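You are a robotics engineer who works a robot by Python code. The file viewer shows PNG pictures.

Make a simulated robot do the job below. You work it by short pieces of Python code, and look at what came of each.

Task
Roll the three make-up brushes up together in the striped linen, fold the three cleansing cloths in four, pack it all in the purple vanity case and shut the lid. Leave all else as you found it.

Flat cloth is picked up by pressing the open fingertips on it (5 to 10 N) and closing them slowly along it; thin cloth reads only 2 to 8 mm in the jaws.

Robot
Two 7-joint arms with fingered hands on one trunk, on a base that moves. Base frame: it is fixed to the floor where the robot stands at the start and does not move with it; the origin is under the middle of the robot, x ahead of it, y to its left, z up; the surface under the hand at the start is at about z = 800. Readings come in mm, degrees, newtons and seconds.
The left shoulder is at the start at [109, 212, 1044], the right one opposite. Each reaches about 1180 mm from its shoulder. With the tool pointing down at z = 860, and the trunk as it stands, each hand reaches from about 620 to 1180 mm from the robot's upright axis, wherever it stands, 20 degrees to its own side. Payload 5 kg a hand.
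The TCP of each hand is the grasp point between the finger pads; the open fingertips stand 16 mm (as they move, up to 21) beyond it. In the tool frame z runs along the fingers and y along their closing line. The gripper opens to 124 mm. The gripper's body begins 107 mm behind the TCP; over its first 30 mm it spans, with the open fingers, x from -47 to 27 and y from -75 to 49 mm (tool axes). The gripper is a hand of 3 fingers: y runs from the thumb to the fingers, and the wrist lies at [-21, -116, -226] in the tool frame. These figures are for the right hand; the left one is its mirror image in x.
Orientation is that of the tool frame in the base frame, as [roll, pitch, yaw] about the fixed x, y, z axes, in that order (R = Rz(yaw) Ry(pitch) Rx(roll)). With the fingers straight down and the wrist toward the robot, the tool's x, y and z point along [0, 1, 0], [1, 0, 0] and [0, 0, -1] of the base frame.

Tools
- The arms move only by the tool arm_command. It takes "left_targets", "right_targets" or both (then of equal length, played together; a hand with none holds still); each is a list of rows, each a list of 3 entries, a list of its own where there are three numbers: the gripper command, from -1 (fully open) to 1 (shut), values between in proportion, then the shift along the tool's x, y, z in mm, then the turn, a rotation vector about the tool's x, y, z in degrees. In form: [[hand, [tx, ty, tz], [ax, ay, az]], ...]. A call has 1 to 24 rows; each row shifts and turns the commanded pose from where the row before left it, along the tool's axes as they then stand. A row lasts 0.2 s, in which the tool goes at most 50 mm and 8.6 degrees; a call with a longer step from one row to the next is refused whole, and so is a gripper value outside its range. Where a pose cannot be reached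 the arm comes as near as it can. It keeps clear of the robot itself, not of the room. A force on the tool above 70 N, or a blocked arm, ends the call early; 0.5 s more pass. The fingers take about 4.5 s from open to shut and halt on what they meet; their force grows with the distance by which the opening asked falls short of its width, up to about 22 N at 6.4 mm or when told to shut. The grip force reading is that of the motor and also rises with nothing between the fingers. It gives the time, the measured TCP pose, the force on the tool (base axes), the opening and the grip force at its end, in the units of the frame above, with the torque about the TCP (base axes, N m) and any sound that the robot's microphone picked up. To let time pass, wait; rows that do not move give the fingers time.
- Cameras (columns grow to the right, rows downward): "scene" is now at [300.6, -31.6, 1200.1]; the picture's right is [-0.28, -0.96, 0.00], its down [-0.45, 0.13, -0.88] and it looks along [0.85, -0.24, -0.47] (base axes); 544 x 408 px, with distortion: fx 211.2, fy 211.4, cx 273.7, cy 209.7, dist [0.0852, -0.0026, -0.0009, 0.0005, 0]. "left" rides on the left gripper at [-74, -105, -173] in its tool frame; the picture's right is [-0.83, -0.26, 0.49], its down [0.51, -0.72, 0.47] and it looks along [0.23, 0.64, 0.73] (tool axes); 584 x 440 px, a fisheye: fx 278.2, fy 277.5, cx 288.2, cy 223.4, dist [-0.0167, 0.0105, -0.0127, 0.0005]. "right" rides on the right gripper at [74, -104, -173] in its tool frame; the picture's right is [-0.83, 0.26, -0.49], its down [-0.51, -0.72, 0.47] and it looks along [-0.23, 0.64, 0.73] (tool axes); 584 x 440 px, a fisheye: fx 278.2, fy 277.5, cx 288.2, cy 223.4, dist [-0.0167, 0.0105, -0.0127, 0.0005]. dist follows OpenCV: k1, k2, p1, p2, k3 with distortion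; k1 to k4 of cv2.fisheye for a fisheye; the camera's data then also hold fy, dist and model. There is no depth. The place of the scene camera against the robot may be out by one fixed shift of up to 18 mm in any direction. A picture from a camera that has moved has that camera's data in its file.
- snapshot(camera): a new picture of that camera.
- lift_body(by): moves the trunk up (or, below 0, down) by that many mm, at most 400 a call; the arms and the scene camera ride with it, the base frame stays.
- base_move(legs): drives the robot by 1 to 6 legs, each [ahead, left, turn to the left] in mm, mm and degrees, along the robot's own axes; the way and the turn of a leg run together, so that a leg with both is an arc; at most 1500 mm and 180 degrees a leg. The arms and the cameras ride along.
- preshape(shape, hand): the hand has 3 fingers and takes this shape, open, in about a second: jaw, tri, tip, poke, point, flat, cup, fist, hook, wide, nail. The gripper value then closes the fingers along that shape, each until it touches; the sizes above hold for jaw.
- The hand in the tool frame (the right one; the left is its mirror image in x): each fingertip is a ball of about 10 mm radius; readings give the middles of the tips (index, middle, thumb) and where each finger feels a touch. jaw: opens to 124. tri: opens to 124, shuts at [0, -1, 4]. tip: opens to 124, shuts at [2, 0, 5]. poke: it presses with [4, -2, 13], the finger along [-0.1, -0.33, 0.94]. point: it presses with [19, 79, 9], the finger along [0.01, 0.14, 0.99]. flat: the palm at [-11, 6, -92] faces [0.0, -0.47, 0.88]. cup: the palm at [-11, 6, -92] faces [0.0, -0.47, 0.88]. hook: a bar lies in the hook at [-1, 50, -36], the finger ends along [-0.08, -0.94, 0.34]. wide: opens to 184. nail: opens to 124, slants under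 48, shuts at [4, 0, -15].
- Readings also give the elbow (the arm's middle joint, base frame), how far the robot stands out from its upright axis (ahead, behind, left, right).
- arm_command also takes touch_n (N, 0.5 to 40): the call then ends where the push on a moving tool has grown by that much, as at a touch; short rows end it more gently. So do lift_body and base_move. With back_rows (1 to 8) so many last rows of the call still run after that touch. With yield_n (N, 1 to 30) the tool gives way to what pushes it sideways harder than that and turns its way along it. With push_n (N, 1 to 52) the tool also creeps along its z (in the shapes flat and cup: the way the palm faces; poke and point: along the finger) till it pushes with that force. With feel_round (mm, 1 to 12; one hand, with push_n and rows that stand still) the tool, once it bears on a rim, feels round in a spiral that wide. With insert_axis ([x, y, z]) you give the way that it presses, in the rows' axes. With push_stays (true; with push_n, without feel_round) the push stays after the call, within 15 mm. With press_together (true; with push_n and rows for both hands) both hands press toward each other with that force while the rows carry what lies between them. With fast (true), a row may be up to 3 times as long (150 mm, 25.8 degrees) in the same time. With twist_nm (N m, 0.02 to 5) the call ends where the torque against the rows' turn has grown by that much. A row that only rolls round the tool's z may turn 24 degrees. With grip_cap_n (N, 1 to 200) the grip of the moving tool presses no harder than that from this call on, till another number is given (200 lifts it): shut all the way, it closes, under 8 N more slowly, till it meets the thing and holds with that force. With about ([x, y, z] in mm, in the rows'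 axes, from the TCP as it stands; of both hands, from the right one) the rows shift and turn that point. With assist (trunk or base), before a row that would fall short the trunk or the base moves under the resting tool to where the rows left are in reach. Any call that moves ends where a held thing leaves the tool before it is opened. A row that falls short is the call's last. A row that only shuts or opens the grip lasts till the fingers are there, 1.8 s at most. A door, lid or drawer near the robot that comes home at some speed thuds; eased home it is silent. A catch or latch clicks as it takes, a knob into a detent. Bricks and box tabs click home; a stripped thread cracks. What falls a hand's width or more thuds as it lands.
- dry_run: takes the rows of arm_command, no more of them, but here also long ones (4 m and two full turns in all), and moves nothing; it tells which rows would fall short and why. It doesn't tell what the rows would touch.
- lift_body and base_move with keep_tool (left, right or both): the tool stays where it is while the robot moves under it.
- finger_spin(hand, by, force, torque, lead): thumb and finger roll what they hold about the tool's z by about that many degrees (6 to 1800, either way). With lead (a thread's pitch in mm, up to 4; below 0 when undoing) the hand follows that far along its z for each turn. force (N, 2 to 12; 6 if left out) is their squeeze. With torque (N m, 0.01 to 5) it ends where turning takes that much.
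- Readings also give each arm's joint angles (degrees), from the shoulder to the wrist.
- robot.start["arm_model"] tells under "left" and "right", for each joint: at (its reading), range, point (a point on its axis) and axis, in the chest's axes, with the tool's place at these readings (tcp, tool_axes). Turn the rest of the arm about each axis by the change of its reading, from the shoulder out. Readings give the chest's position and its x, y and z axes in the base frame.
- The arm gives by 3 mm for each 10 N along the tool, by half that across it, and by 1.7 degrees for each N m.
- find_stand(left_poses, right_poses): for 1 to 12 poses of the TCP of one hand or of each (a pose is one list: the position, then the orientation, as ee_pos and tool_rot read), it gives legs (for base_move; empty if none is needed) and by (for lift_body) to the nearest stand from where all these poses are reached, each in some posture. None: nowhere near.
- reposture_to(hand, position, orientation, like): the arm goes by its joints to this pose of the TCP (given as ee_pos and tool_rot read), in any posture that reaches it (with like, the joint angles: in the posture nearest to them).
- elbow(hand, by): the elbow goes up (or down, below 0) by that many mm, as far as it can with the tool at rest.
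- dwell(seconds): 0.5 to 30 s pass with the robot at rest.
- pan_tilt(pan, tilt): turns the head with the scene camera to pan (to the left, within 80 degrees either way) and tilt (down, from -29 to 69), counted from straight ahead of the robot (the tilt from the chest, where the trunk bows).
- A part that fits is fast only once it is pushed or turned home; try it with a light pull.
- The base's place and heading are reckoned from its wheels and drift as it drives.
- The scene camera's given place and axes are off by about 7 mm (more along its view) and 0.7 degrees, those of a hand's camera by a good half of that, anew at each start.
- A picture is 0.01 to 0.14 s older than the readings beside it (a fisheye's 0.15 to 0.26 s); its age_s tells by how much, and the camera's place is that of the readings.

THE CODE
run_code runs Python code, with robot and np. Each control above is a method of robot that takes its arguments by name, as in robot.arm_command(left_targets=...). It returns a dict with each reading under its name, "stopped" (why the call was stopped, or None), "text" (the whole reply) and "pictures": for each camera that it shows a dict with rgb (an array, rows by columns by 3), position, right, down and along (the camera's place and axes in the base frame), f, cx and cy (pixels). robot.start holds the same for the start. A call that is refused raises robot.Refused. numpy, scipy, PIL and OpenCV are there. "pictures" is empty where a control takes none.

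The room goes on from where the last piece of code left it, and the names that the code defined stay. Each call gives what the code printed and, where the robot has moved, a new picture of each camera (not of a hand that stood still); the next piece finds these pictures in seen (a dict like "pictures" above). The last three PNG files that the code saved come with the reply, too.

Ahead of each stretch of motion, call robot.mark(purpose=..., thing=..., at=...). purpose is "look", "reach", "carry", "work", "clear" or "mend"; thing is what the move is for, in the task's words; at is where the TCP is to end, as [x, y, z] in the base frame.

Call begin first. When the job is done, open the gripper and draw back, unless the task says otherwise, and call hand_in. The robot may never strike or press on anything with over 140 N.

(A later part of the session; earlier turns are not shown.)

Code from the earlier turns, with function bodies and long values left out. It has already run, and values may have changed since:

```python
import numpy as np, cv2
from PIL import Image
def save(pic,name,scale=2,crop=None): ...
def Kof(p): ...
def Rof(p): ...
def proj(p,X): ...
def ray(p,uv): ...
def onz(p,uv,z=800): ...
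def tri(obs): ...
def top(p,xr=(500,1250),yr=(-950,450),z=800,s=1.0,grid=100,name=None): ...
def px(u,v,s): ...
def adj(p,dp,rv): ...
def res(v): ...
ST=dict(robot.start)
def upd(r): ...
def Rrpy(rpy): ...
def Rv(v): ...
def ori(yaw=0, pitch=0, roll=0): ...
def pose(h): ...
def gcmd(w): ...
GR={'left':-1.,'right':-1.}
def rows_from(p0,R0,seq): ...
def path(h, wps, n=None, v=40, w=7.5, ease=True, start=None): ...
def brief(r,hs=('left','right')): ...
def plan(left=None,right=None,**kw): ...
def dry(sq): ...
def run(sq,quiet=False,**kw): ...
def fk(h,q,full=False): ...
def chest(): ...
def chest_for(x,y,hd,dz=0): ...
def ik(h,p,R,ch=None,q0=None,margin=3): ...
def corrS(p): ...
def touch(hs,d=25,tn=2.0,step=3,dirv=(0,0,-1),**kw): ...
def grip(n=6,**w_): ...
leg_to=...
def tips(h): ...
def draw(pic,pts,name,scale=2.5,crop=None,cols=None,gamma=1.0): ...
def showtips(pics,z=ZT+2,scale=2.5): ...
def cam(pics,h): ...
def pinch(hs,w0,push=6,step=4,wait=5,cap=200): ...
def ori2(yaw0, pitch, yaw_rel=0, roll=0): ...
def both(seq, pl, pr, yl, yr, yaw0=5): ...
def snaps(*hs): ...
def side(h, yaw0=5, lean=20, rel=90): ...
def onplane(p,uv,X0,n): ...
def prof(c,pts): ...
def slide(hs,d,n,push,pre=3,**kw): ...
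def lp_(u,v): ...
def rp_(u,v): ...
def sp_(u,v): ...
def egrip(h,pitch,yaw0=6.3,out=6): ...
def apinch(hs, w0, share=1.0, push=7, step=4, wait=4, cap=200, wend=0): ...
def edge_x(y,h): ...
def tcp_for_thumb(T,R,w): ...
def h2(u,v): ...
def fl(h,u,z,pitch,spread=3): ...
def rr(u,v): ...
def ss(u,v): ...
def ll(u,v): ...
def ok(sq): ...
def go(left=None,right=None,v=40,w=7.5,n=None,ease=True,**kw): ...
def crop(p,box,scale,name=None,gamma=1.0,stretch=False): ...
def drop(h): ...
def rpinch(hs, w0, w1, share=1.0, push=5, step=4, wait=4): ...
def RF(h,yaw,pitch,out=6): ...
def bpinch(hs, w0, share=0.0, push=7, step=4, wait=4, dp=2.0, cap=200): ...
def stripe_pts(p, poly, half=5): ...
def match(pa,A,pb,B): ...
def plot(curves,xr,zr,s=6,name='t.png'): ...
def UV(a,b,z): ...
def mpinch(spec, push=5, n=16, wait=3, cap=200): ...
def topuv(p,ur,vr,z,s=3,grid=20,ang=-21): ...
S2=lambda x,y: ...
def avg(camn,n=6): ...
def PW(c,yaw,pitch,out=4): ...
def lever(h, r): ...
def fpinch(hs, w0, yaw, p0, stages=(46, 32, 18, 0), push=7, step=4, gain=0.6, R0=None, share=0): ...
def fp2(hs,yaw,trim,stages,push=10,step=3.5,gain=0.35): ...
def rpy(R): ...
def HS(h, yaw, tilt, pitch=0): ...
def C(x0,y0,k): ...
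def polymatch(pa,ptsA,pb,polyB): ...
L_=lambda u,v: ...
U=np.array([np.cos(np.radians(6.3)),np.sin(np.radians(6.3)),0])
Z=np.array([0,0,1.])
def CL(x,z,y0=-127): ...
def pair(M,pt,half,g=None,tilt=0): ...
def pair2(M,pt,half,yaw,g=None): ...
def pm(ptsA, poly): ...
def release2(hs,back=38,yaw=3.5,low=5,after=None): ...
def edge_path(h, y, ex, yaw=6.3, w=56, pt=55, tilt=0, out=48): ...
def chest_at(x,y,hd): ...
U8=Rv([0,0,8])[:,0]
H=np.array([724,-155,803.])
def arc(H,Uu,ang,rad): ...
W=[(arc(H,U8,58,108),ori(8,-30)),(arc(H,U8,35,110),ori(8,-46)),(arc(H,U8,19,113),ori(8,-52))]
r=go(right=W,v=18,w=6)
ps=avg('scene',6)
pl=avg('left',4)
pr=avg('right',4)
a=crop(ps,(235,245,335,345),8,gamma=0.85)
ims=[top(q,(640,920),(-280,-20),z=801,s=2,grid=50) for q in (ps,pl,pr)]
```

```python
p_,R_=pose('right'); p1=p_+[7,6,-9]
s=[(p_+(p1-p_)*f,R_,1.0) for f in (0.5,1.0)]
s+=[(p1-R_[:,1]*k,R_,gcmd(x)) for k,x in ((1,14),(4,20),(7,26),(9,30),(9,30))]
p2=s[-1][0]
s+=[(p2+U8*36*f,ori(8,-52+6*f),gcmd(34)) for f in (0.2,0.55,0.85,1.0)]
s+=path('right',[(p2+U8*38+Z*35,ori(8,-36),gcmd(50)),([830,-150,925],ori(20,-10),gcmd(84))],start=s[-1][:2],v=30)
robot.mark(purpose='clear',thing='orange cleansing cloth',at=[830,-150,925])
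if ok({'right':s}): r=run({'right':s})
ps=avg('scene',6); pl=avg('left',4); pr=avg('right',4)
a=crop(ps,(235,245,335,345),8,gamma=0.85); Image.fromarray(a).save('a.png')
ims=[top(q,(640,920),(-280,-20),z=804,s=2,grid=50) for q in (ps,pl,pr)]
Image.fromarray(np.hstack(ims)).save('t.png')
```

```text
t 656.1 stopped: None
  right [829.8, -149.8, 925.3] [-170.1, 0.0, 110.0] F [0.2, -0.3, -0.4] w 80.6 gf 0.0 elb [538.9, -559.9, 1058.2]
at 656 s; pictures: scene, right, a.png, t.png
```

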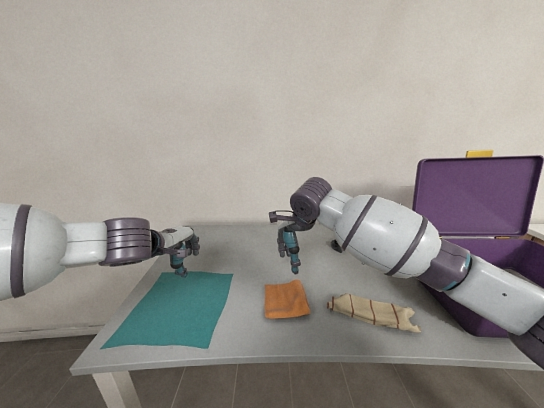

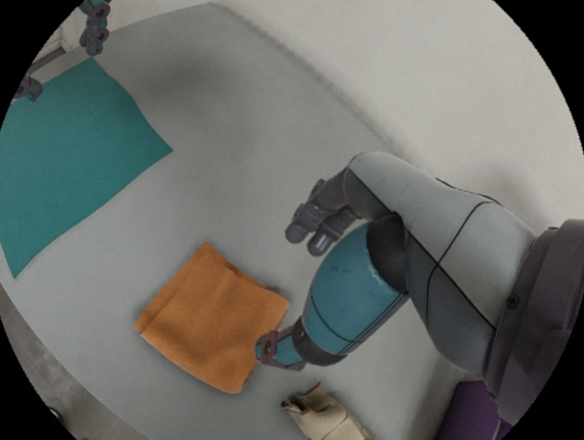

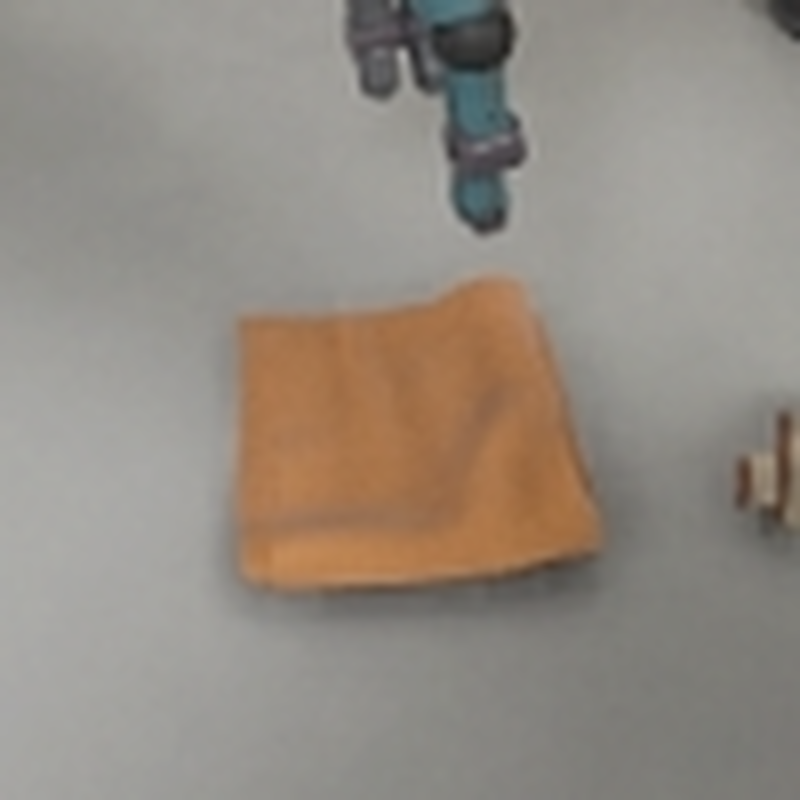

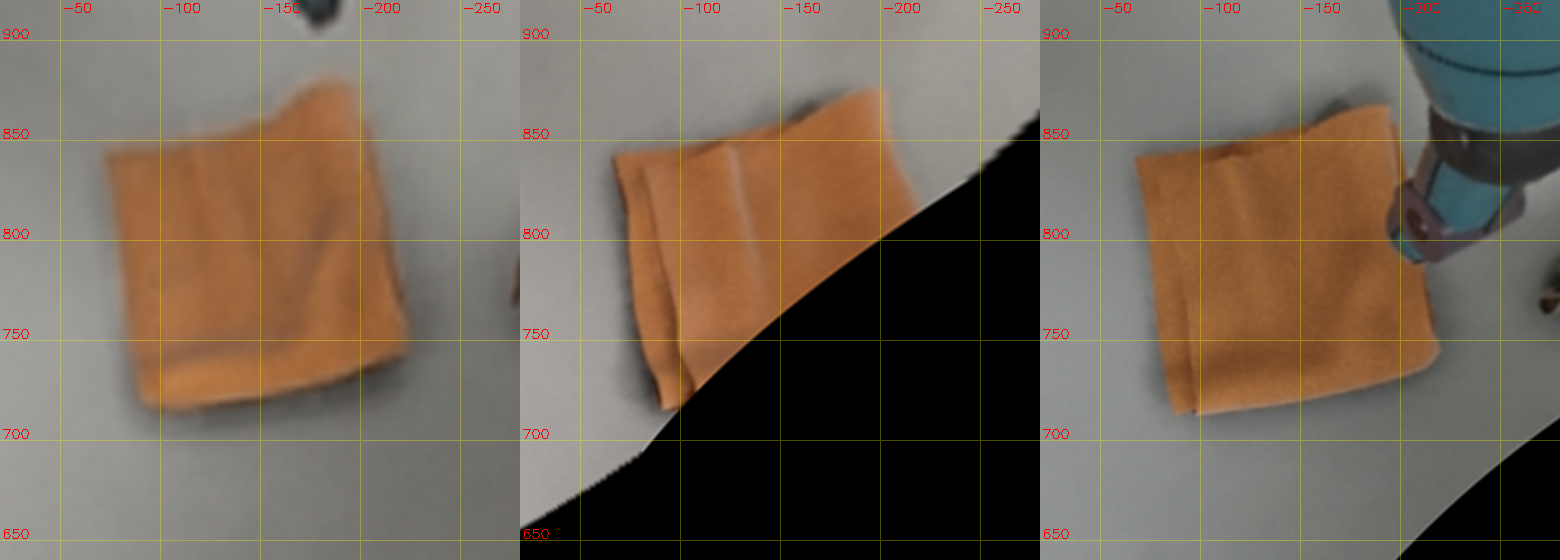

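```python
robot.mark(purpose='work',thing='orange cleansing cloth',at=[808,-172,818])
r=go(right=[([812,-170,880],ori(10,0),gcmd(52)),([808,-172,850],ori(10,0))],v=25,quiet=True)
r=touch('right',d=40,tn=4,step=5)
p_,R_=pose('right')
r=run({'right':[(p_,R_,GR['right'])]*5},push_n=10); print(lever('right',r),tips('right'))
ps=avg('scene',6); pl=avg('left',4); pr=avg('right',4)
ims=[top(q,(640,920),(-280,-20),z=804,s=2,grid=50) for q in (ps,pl,pr)]
Image.fromarray(np.hstack(ims)).save('t.png')
```

```text
t 659.9 stopped: stopped in row 8 (right hand): the force on the tool changed by as much as was asked; the commanded pose now lies on the row's line, as far along as the tool got
  right [808.8, -172.2, 816.0] [179.8, 0.3, 100.1] F [-0.3, -0.1, 1.5] w 52.3 gf 0.1 elb [491.0, -601.1, 993.9]
t 661.4 stopped: None
  right [808.9, -172.1, 814.7] [179.7, 0.3, 100.1] F [-0.3, -0.8, 10.8] w 51.7 gf 0.0 elb [490.9, -600.9, 993.1]
(-13.9, -5.5, 8.1) [[ 843.1 -157.3  811.4]
 [ 846.5 -180.5  811. ]
 [ 772.2 -178.8  810.2]]
at 661 s; pictures: scene, right, t.png
```

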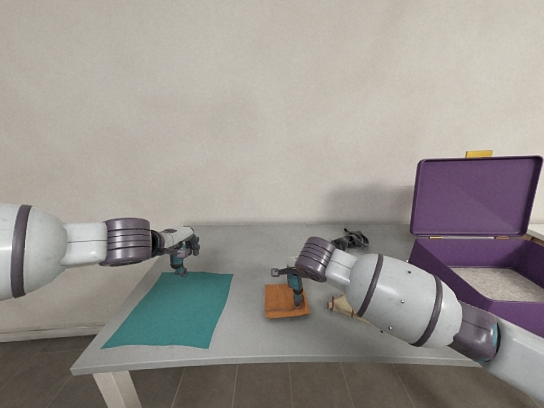

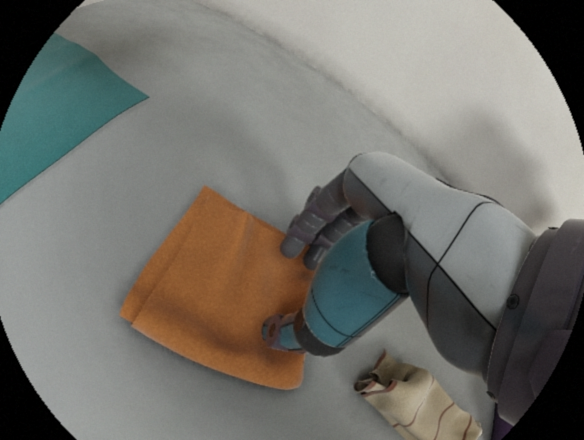

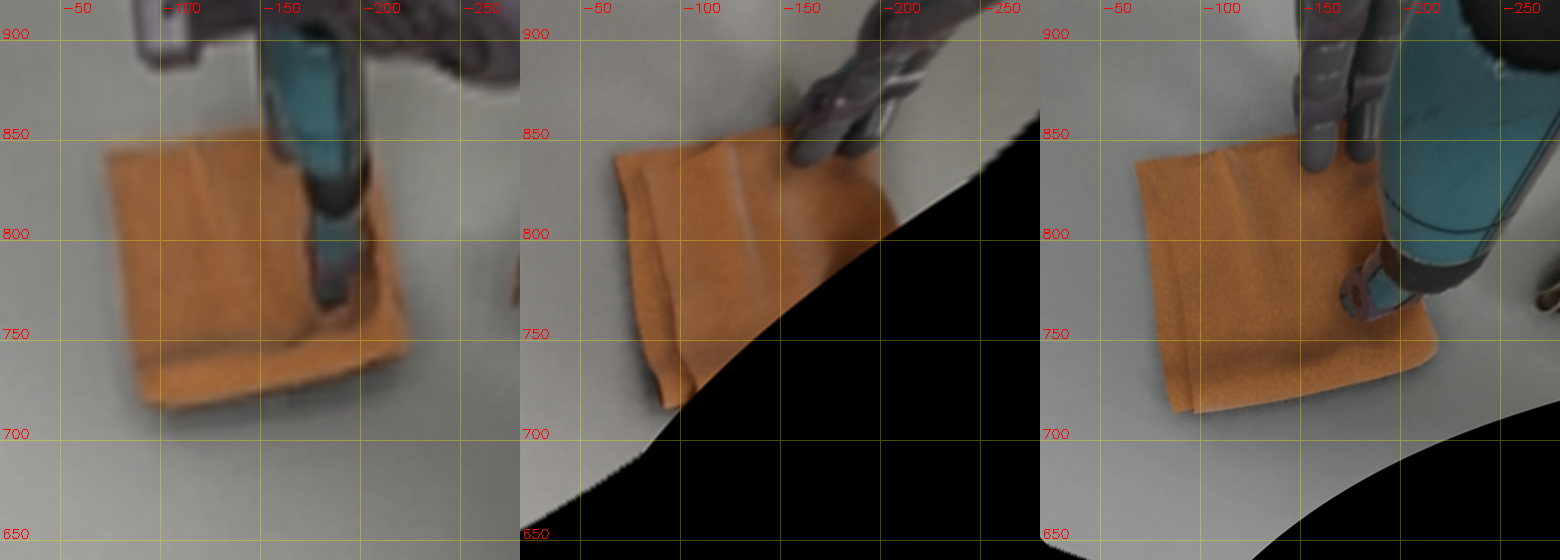

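```python
p_,R_=pose('right'); n=10; s=[]
for i in range(1,n+1):
    f=i/n; f=f*f*(3-2*f)*0.5+f*0.5
    s.append((p_+[-113*f,-52*f**1.4,0],ori(10-3.7*f,0),GR['right']))
robot.mark(purpose='carry',thing='orange cleansing cloth',at=s[-1][0].round().tolist())
r=run({'right':s},push_n=5); print(lever('right',r))
p_,R_=pose('right')
robot.mark(purpose='clear',thing='orange cleansing cloth',at=(p_+[20,40,100]).round().tolist())
r=go(right=[(p_+[0,0,30],R_,gcmd(56)),(p_+[20,40,100],ori(5,0))],v=30)
if r['stopped']: r=go(right=[(p_+[20,40,100],ori(5,0),gcmd(56))],v=30)
ps=avg('scene',6); pl=avg('left',4); pr=avg('right',4)
a=crop(ps,(245,290,345,390),8,gamma=0.85); Image.fromarray(a).save('a.png')
top(ps,(540,940),(-320,380),z=798,s=1.6,grid=50,name='t.png');
```

```text
t 664.1 stopped: None
  right [697.0, -223.3, 815.7] [179.8, 0.0, 96.3] F [1.9, 0.4, 6.5] w 41.7 gf 0.6 elb [434.2, -670.0, 979.0]
(17.4, -12.2, 6.5)
t 665.8 stopped: None
  right [716.2, -184.6, 913.1] [-179.4, -0.1, 95.3] F [0.0, -0.2, -0.1] w 53.6 gf 0.1 elb [487.1, -623.0, 1009.9]
at 666 s; pictures: scene, right, a.png, t.png
```

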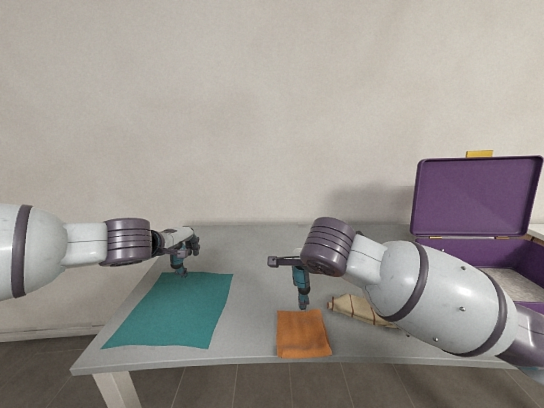

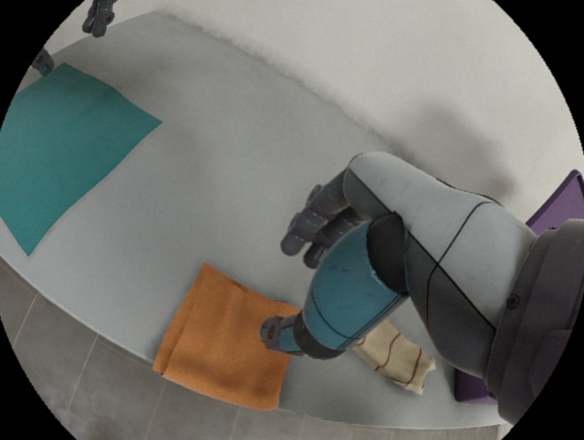

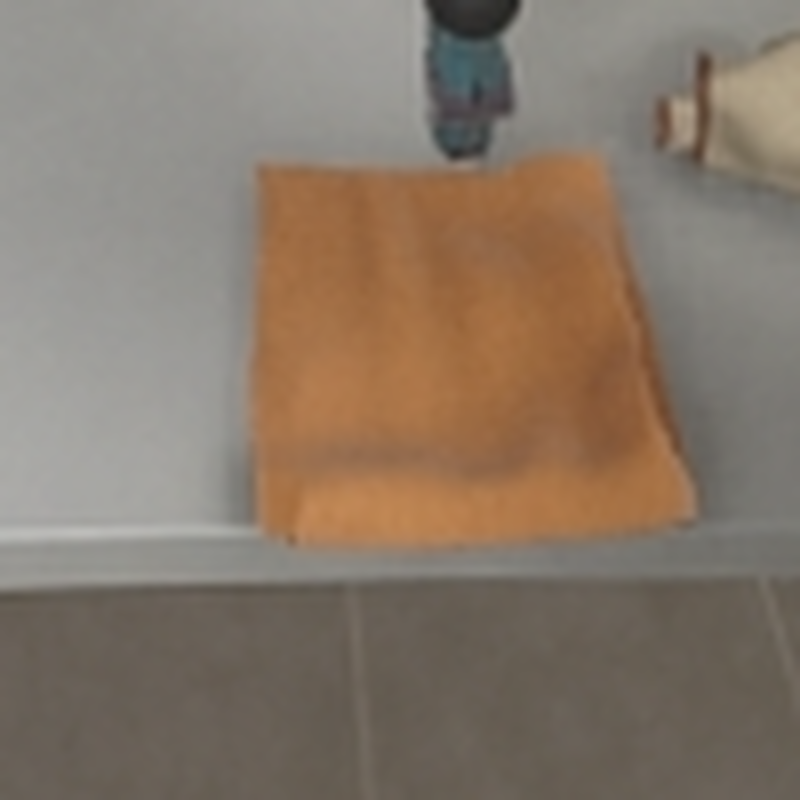

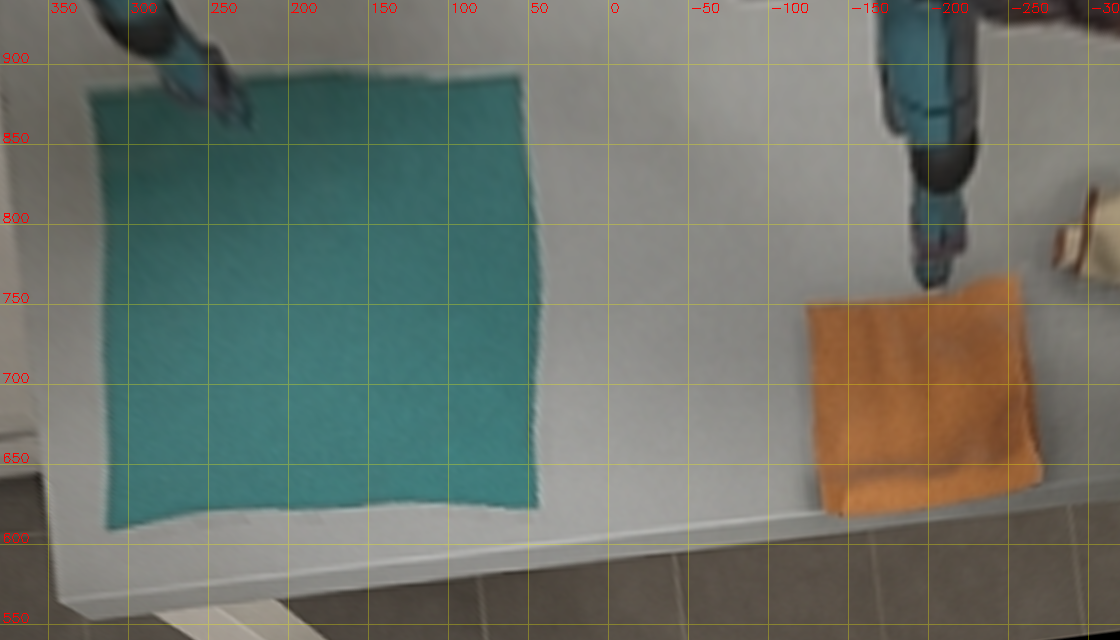

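```python
robot.mark(purpose='reach',thing='teal cleansing cloth',at=[700,290,814])
r=upd(robot.base_move(legs=[leg_to(0,97,6.3)])); brief(r); print(ST['robot x, y, heading'],ST['left_joint angles'])
ps=avg('scene',6); pl=avg('left',4); pr=avg('right',4)
ims=[top(q,(540,940),(-20,380),z=798,s=1.6,grid=50) for q in (ps,pl,pr)]
Image.fromarray(np.hstack(ims)).save('t.png')
for h,y in (('left',285),('right',60)):
    for p_,R_ in (((590-(y-170)*0.11,y,797),ori(6.3,55)),((545-(y-170)*0.11,y,810),ori(6.3,55)),((812-(y-170)*0.11,y+25,826),ori(6.3,-52))):
        q,e,ea,pts=ik(h,p_,R_); print(h,q.round(),round(e,1),round(ea,1),pts[3].round(),pts[5].round())
```

```text
t 668.8 stopped: None
  left [773.5, 453.1, 930.5] [164.9, 0.2, 93.9] F [-0.4, 0.1, -0.1] w 54.9 gf 0.1 elb [279.9, 736.0, 1251.9]
  right [704.1, 105.5, 913.3] [-179.4, 0.0, 95.7] F [-0.4, 0.2, 0.0] w 53.6 gf 0.0 elb [478.0, -336.0, 1009.8]
[2.3, 91.2, 6.1] [133.2, 59.6, -118.0, 112.6, 35.9, -47.2, 78.6]
left [  96.   46. -126.  129.  -48. -101.  115.] 0.0 0.0 [ 339.  668. 1043.] [325. 279. 831.]
left [  94.   47. -128.  134.  -52. -105.  112.] 0.0 0.0 [ 323.  676. 1035.] [280. 279. 844.]
left [111.  21. -94.  52.  96. -93.  31.] 0.0 0.0 [ 495.  498. 1135.] [ 903.  343. 1056.]
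right [ 68.  49. -93. 128. -57. -86. 100.] 0.0 0.0 [ 347. -419.  936.] [355.  11. 832.]
right [ 66.  49. -96. 133. -60. -90.  97.] 0.0 0.0 [ 336. -423.  930.] [310.  11. 845.]
right [  96.   14.  -55.   51.   61. -109.   29.] 0.0 0.0 [ 549. -145. 1034.] [ 932.   75. 1056.]
at 669 s; pictures: scene, right, left, t.png
```

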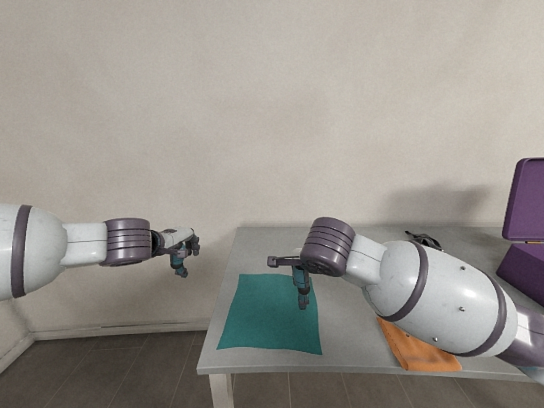

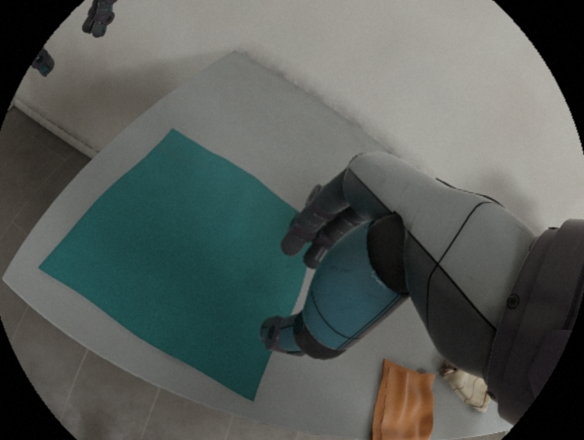

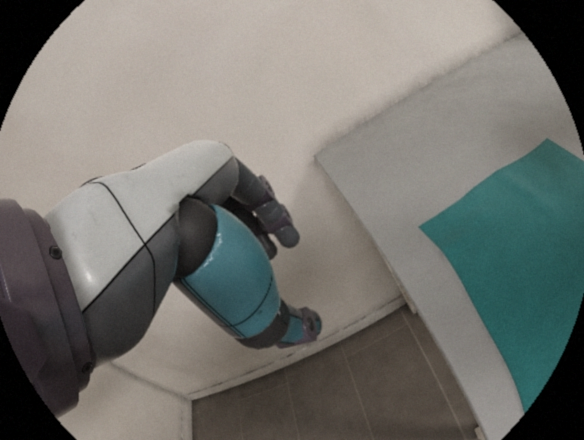

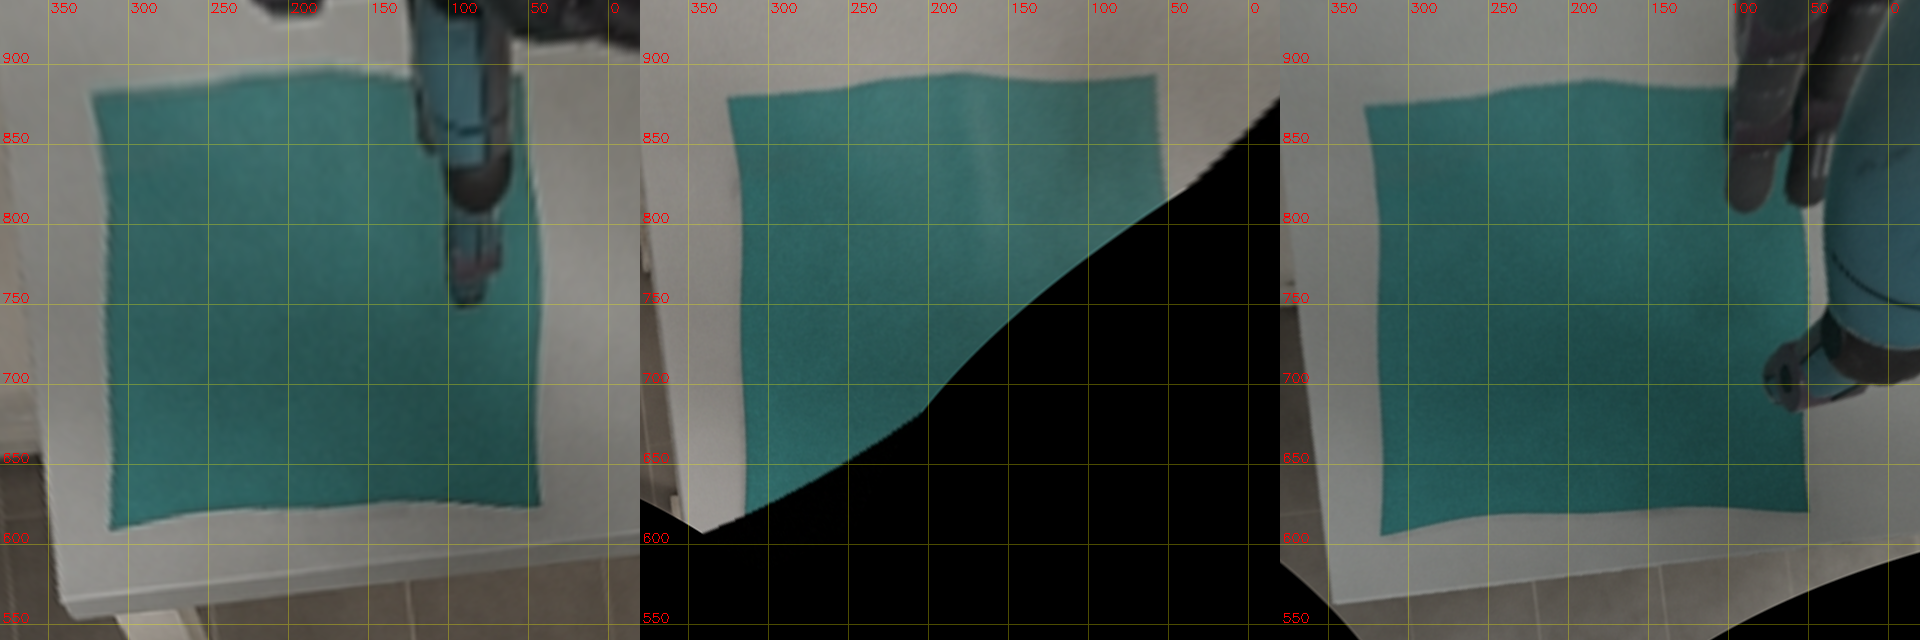

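```python
A=np.array([696,284,0.]); B=np.array([708,76,0.]); Ro=ori(3,-0.3)
robot.mark(purpose='reach',thing='teal cleansing cloth',at=[696,284,814])
r=go(left=[(A+[10,25,875],ori(3,4),gcmd(56)),(A+[0,0,826],Ro)],right=[(B+[0,5,870],Ro,gcmd(56)),(B+[0,0,826],Ro)],quiet=True)
r=touch(['left','right'],d=18,tn=1.5)
r=run({h:[(*pose(h),GR[h])]*3 for h in ('left','right')},push_n=5); print([lever(h,r) for h in ('left','right')])
pL,RL=pose('left'); pR,RR=pose('right'); n=7; sq={'left':[],'right':[]}
for i in range(1,n+1):
    f=i/n; f=f*f*(3-2*f)*0.5+f*0.5
    sq['left'].append((pL+np.array([-64,-2,0])*f,ori(3+3.4*f,-0.3),GR['left'])); sq['right'].append((pR+np.array([-51.5,-1.5,0])*f,ori(3+3.4*f,-0.3),GR['right']))
robot.mark(purpose='work',thing='teal cleansing cloth',at=sq['left'][-1][0].round().tolist())
r=run(sq,push_n=5); print([lever(h,r) for h in ('left','right')])
ps=avg('scene',6); pl=avg('left',4); pr=avg('right',4)
ims=[top(q,(500,900),(-20,380),z=798,s=1.6,grid=50) for q in (ps,pl,pr)]
Image.fromarray(np.hstack(ims)).save('t.png')
```

```text
t 672.3 stopped: stopped in row 6 (right hand): the force on the tool changed by as much as was asked; the commanded pose now lies on the row's line, as far along as the tool got
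  left [696.1, 282.9, 813.1] [-179.8, -0.2, 93.0] F [0.1, -0.1, 0.4] w 55.0 gf 0.1 elb [393.1, 656.1, 1219.9]
  right [708.5, 74.2, 813.9] [-179.7, -0.1, 93.0] F [-0.1, 0.0, 0.4] w 53.8 gf 0.0 elb [436.9, -362.0, 972.1]
t 673.1 stopped: None
  left [696.1, 282.9, 812.7] [-179.8, -0.2, 93.0] F [-0.3, 0.5, 5.8] w 55.4 gf 0.1 elb [392.9, 656.1, 1219.0]
  right [708.1, 74.7, 813.2] [-179.9, 0.0, 93.0] F [0.3, -0.8, 5.6] w 56.0 gf 0.0 elb [436.9, -361.0, 972.0]
[(-12.0, 8.0, 4.0), (16.9, -4.4, 3.4)]
t 675.2 stopped: None
  left [633.2, 281.1, 812.8] [-179.8, 0.2, 96.2] F [0.8, -0.3, 6.0] w 56.4 gf 0.1 elb [371.8, 675.0, 1204.9]
  right [656.9, 73.3, 813.6] [-179.5, 0.1, 96.4] F [0.8, 0.5, 6.0] w 55.6 gf 0.0 elb [419.0, -378.1, 967.0]
[(29.6, 12.7, 6.0), (-12.3, -3.1, 6.0)]
at 675 s; pictures: scene, right, left, t.png
```

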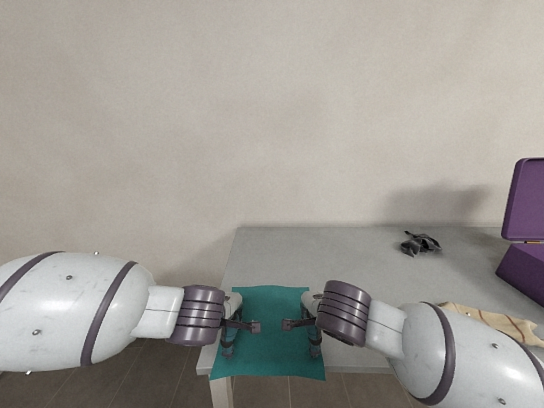

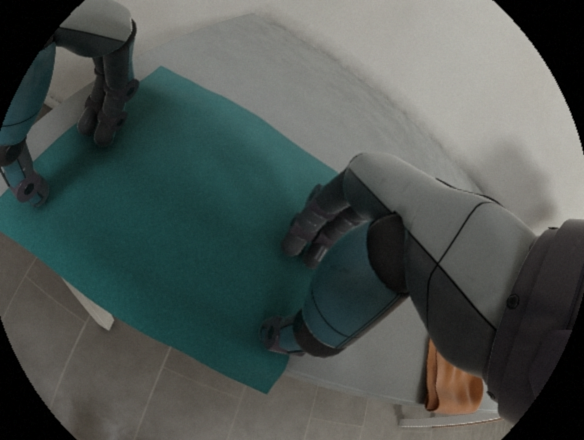

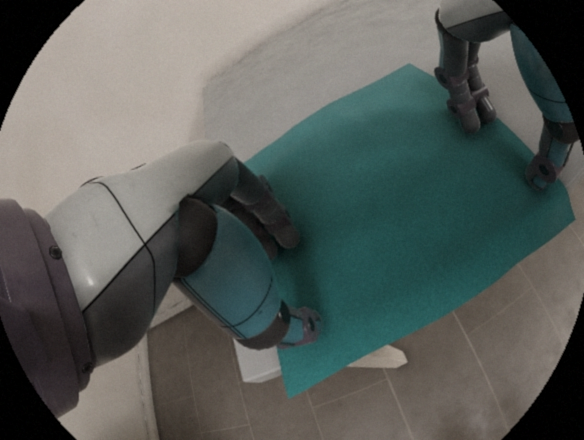

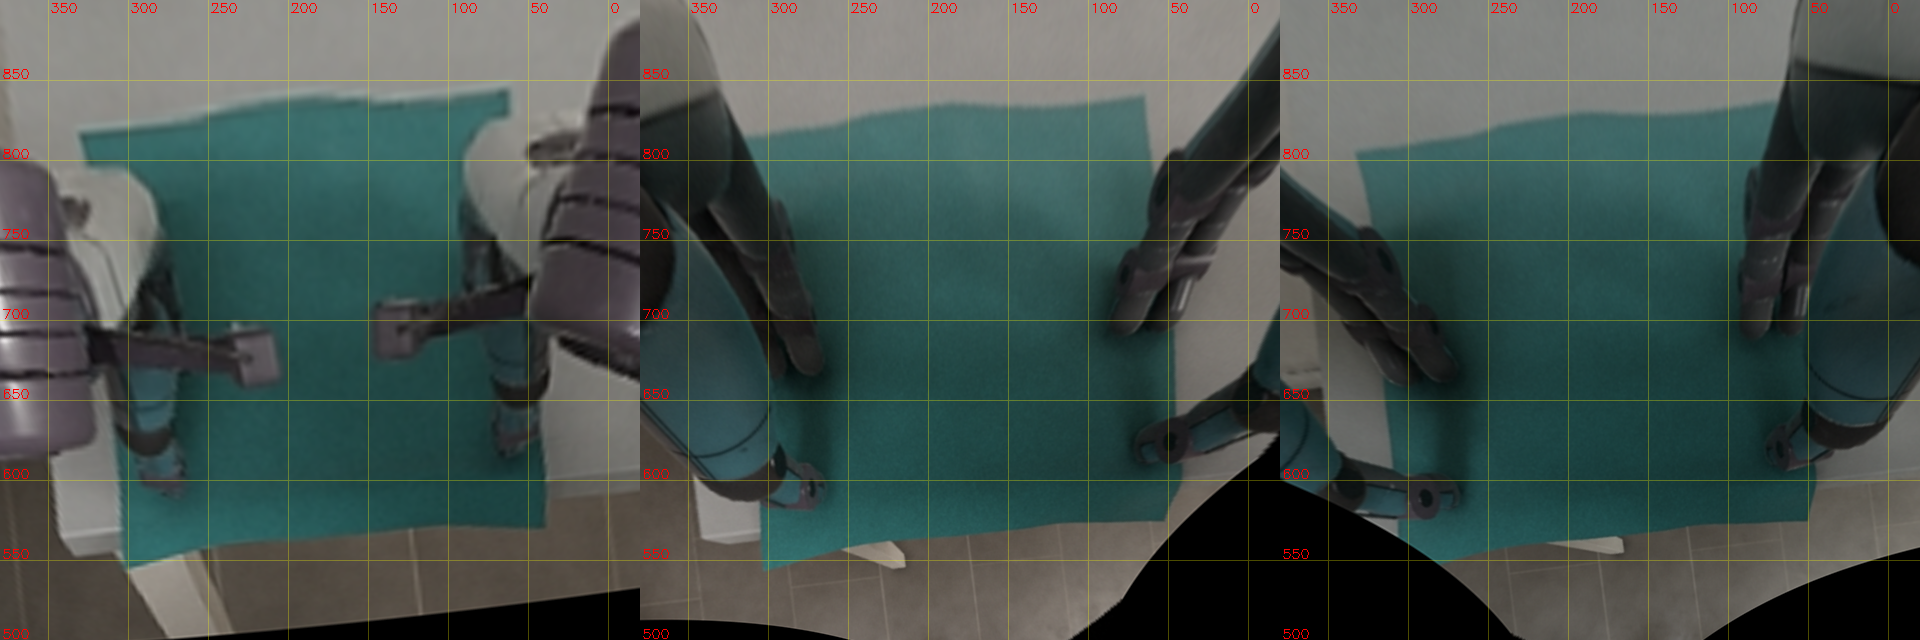

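```python
EX={'left':(281,570.5),'right':(70,596.5)}
def edge_go(EX,yaw=6.3,out=46):
    W={}
    for h,(y,ex) in EX.items():
        p_,R_=pose(h); Wp,Wup=edge_path(h,y,ex,yaw=yaw,out=out)
        W[h]=[(p_+[-4,0,25],ori(yaw,5),gcmd(56)),((p_+Wp[0][0])/2+[-12,0,45],ori(yaw,30)),(Wp[0][0]+[3,0,22],ori(yaw,51))]+Wp[1:]
    return plan(v=28,w=7.5,**W)
sq=edge_go(EX); print(len(sq['left']))
if ok(sq):
    robot.mark(purpose='reach',thing='teal cleansing cloth',at=sq['left'][-1][0].round().tolist())
    r=run(sq); print(tips('left'),tips('right'))
    pl=avg('left',4); pr=avg('right',4)
    Image.fromarray(np.hstack([crop(pl,(200,200,400,400),4,gamma=0.6),crop(pr,(170,200,370,400),4,gamma=0.6)])).save('a.png')
```

```text
12
t 678.3 stopped: None
  left [574.0, 282.0, 794.7] [125.5, -0.3, 96.6] F [-0.7, -0.1, -0.4] w 56.3 gf 0.0 elb [296.0, 680.2, 1008.8]
  right [600.1, 70.7, 794.1] [125.1, -0.1, 96.3] F [0.7, 0.5, -0.3] w 56.3 gf 0.0 elb [313.1, -413.9, 901.0]
[[600.5 277.5 822.1]
 [598.  300.1 822.6]
 [554.2 279.6 760.8]] [[625.8  82.4 821.7]
 [627.5  57.9 822.3]
 [580.2  69.  760.3]]
at 678 s; pictures: scene, right, left, a.png
```

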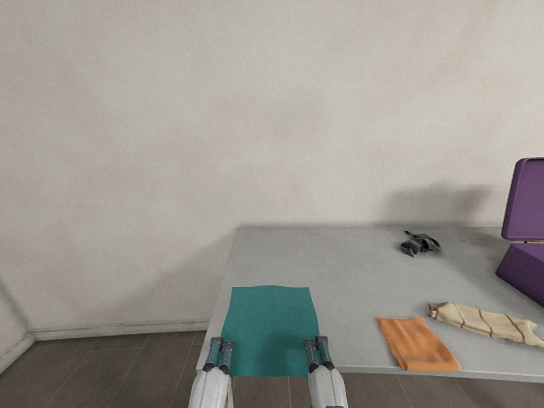

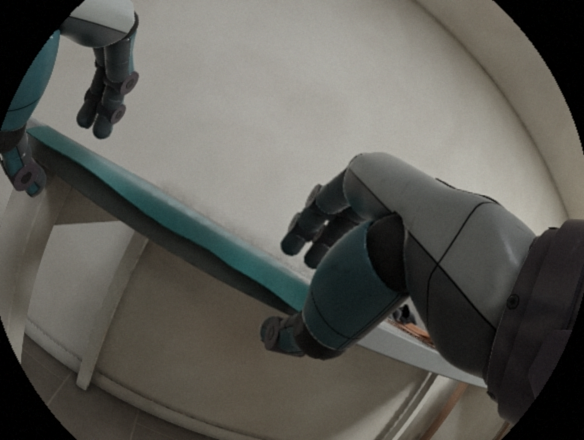

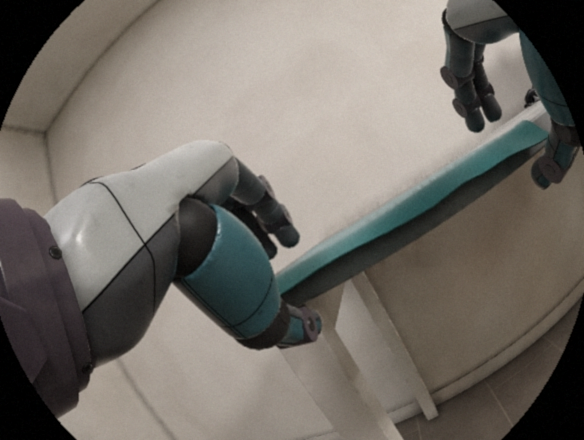

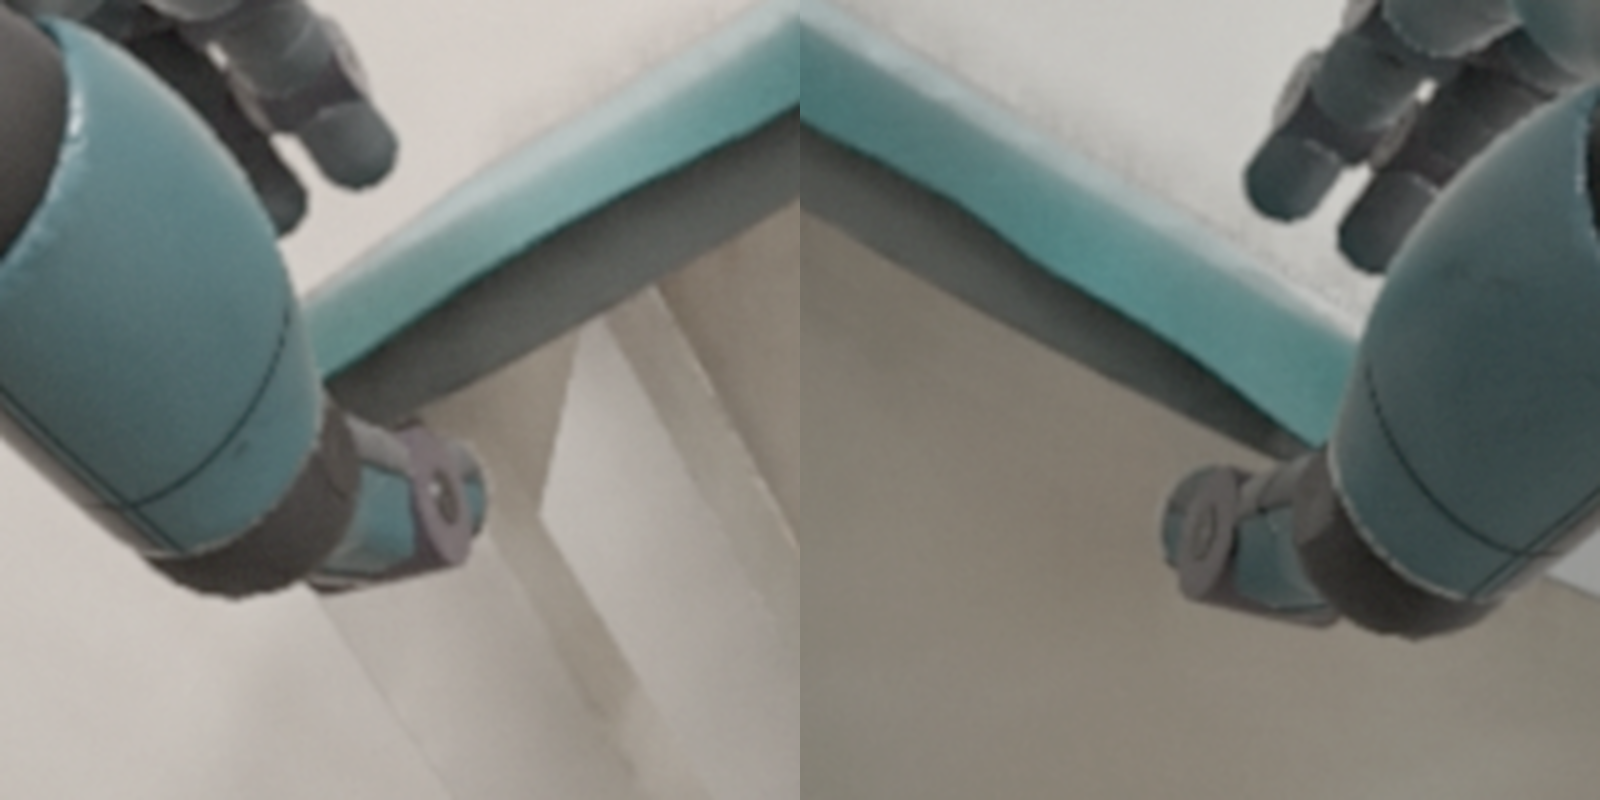

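```python
def edge_close(hs,inn=3.0,up=39):
    sq={}
    for h in hs:
        p_,R_=pose(h)
        s=[(p_+U*inn+Z*dz*up/37,R_,gcmd(56)) for dz in (2,10,20,30,37)]; p1=s[-1][0]
        s+=[(p1-R_[:,1]*k+Z*dz+U*dx,R_,gcmd(x)) for k,dz,dx,x in ((0,2,0,48),(1,3,1,40),(3,3,2,32),(5,3,3,24),(7,3,4,16),(8,3,4,8))]
        s+=[(s[-1][0],R_,1.0)]*3; sq[h]=s
    r=run(sq,quiet=True)
    if min(ST[h+'_grip_force'] for h in hs)<18: r=run({h:[(*pose(h),1.0)]*3 for h in hs},quiet=True)
    brief(r,hs); return r
robot.mark(purpose='reach',thing='teal cleansing cloth',at=(pose('left')[0]+[2,0,35]).round().tolist())
r=edge_close(['left','right'])
pl=avg('left',4); pr=avg('right',4); ps=avg('scene',4)
Image.fromarray(np.hstack([crop(pl,(440,70,584,214),5,gamma=0.6),crop(pr,(0,70,144,214),5,gamma=0.6)])).save('a.png')
top(ps,(500,900),(-20,380),z=798,s=1.6,grid=50,name='t.png');
```

```text
t 683.7 stopped: None
  left [575.8, 282.5, 830.2] [125.0, -0.3, 96.5] F [-0.5, -0.2, -0.3] w 0.0 gf 21.9 elb [295.1, 686.9, 1025.0]
  right [602.9, 70.8, 829.2] [125.1, 0.0, 96.3] F [1.0, 0.1, -0.3] w 6.2 gf 22.2 elb [317.9, -417.2, 909.0]
at 684 s; pictures: scene, right, left, a.png, t.png
```

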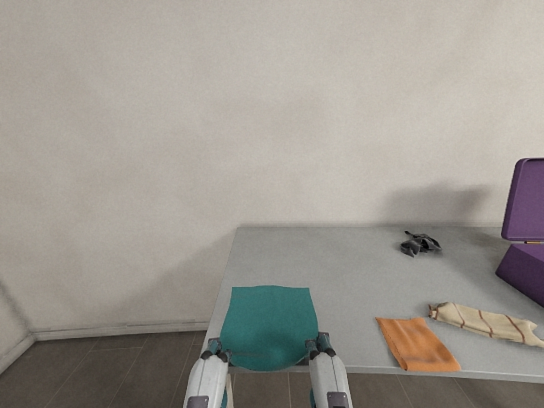

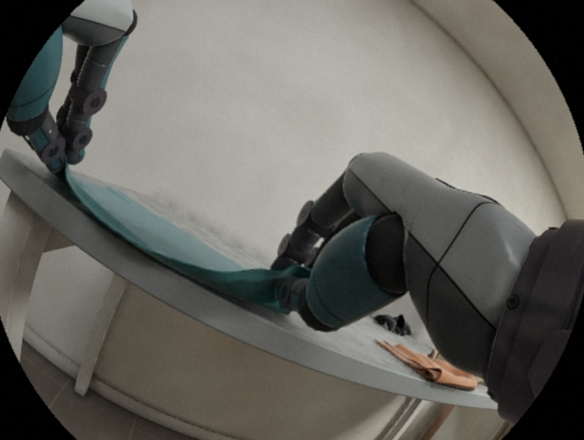

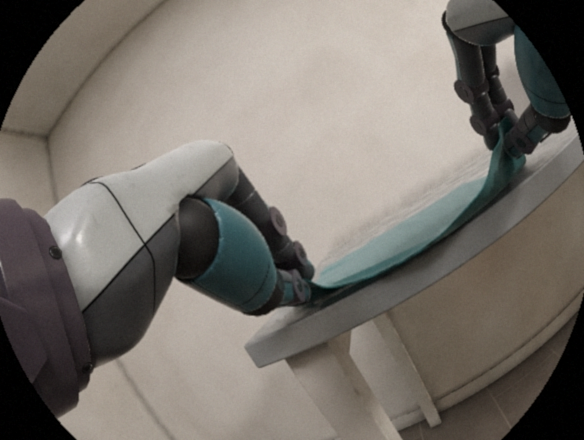

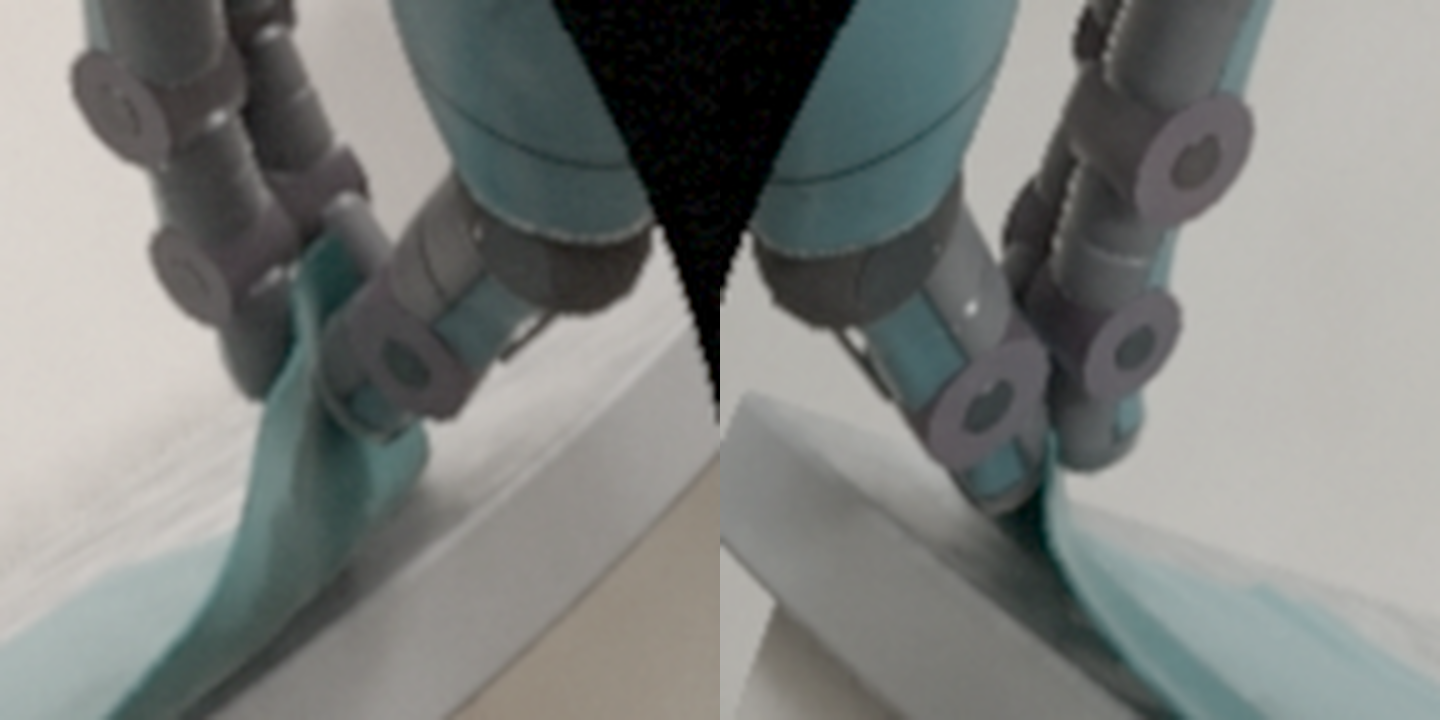

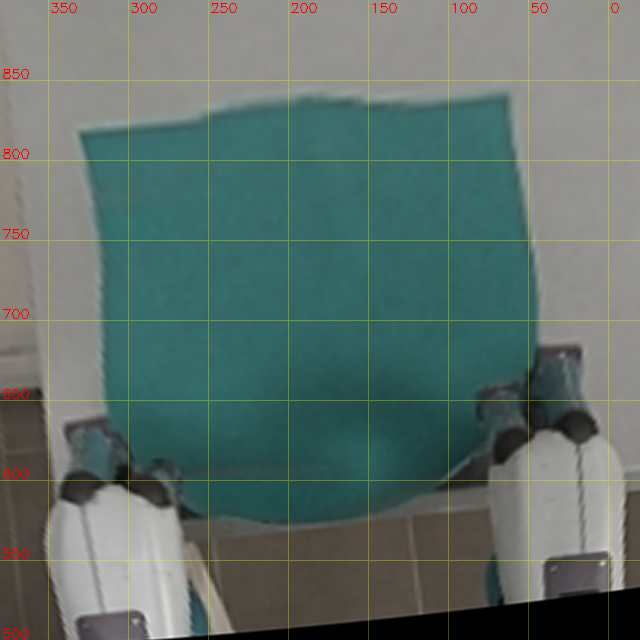

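```python
H=np.array([694,188,801.])
W=[pair2(arc(H,U,145,112),44,108.5,6.3),pair2(arc(H,U,118,112),22,110,6.3),pair2(arc(H,U,88,112),-5,110.5,6.3)]
robot.mark(purpose='work',thing='teal cleansing cloth',at=W[-1][0][0].round().tolist())
r=go(left=[w[0] for w in W],right=[w[1] for w in W],v=20,w=6)
pl=avg('left',4); pr=avg('right',4); ps=avg('scene',4)
Image.fromarray(np.hstack([crop(pl,(440,70,584,214),5,gamma=0.6),crop(pr,(0,70,144,214),5,gamma=0.6)])).save('a.png')
crop(ps,(190,250,350,370),6,'b.png',gamma=0.8);
```

```text
t 686.8 stopped: None
  left [686.5, 297.6, 913.2] [-174.9, 0.2, 96.3] F [-0.2, -0.2, 0.3] w 0.0 gf 21.6 elb [359.0, 684.9, 1187.1]
  right [709.5, 78.3, 914.0] [-175.0, -0.3, 96.4] F [-0.1, -0.4, -0.3] w 6.2 gf 22.3 elb [471.1, -351.1, 1016.0]
at 687 s; pictures: scene, right, left, a.png, b.png
```

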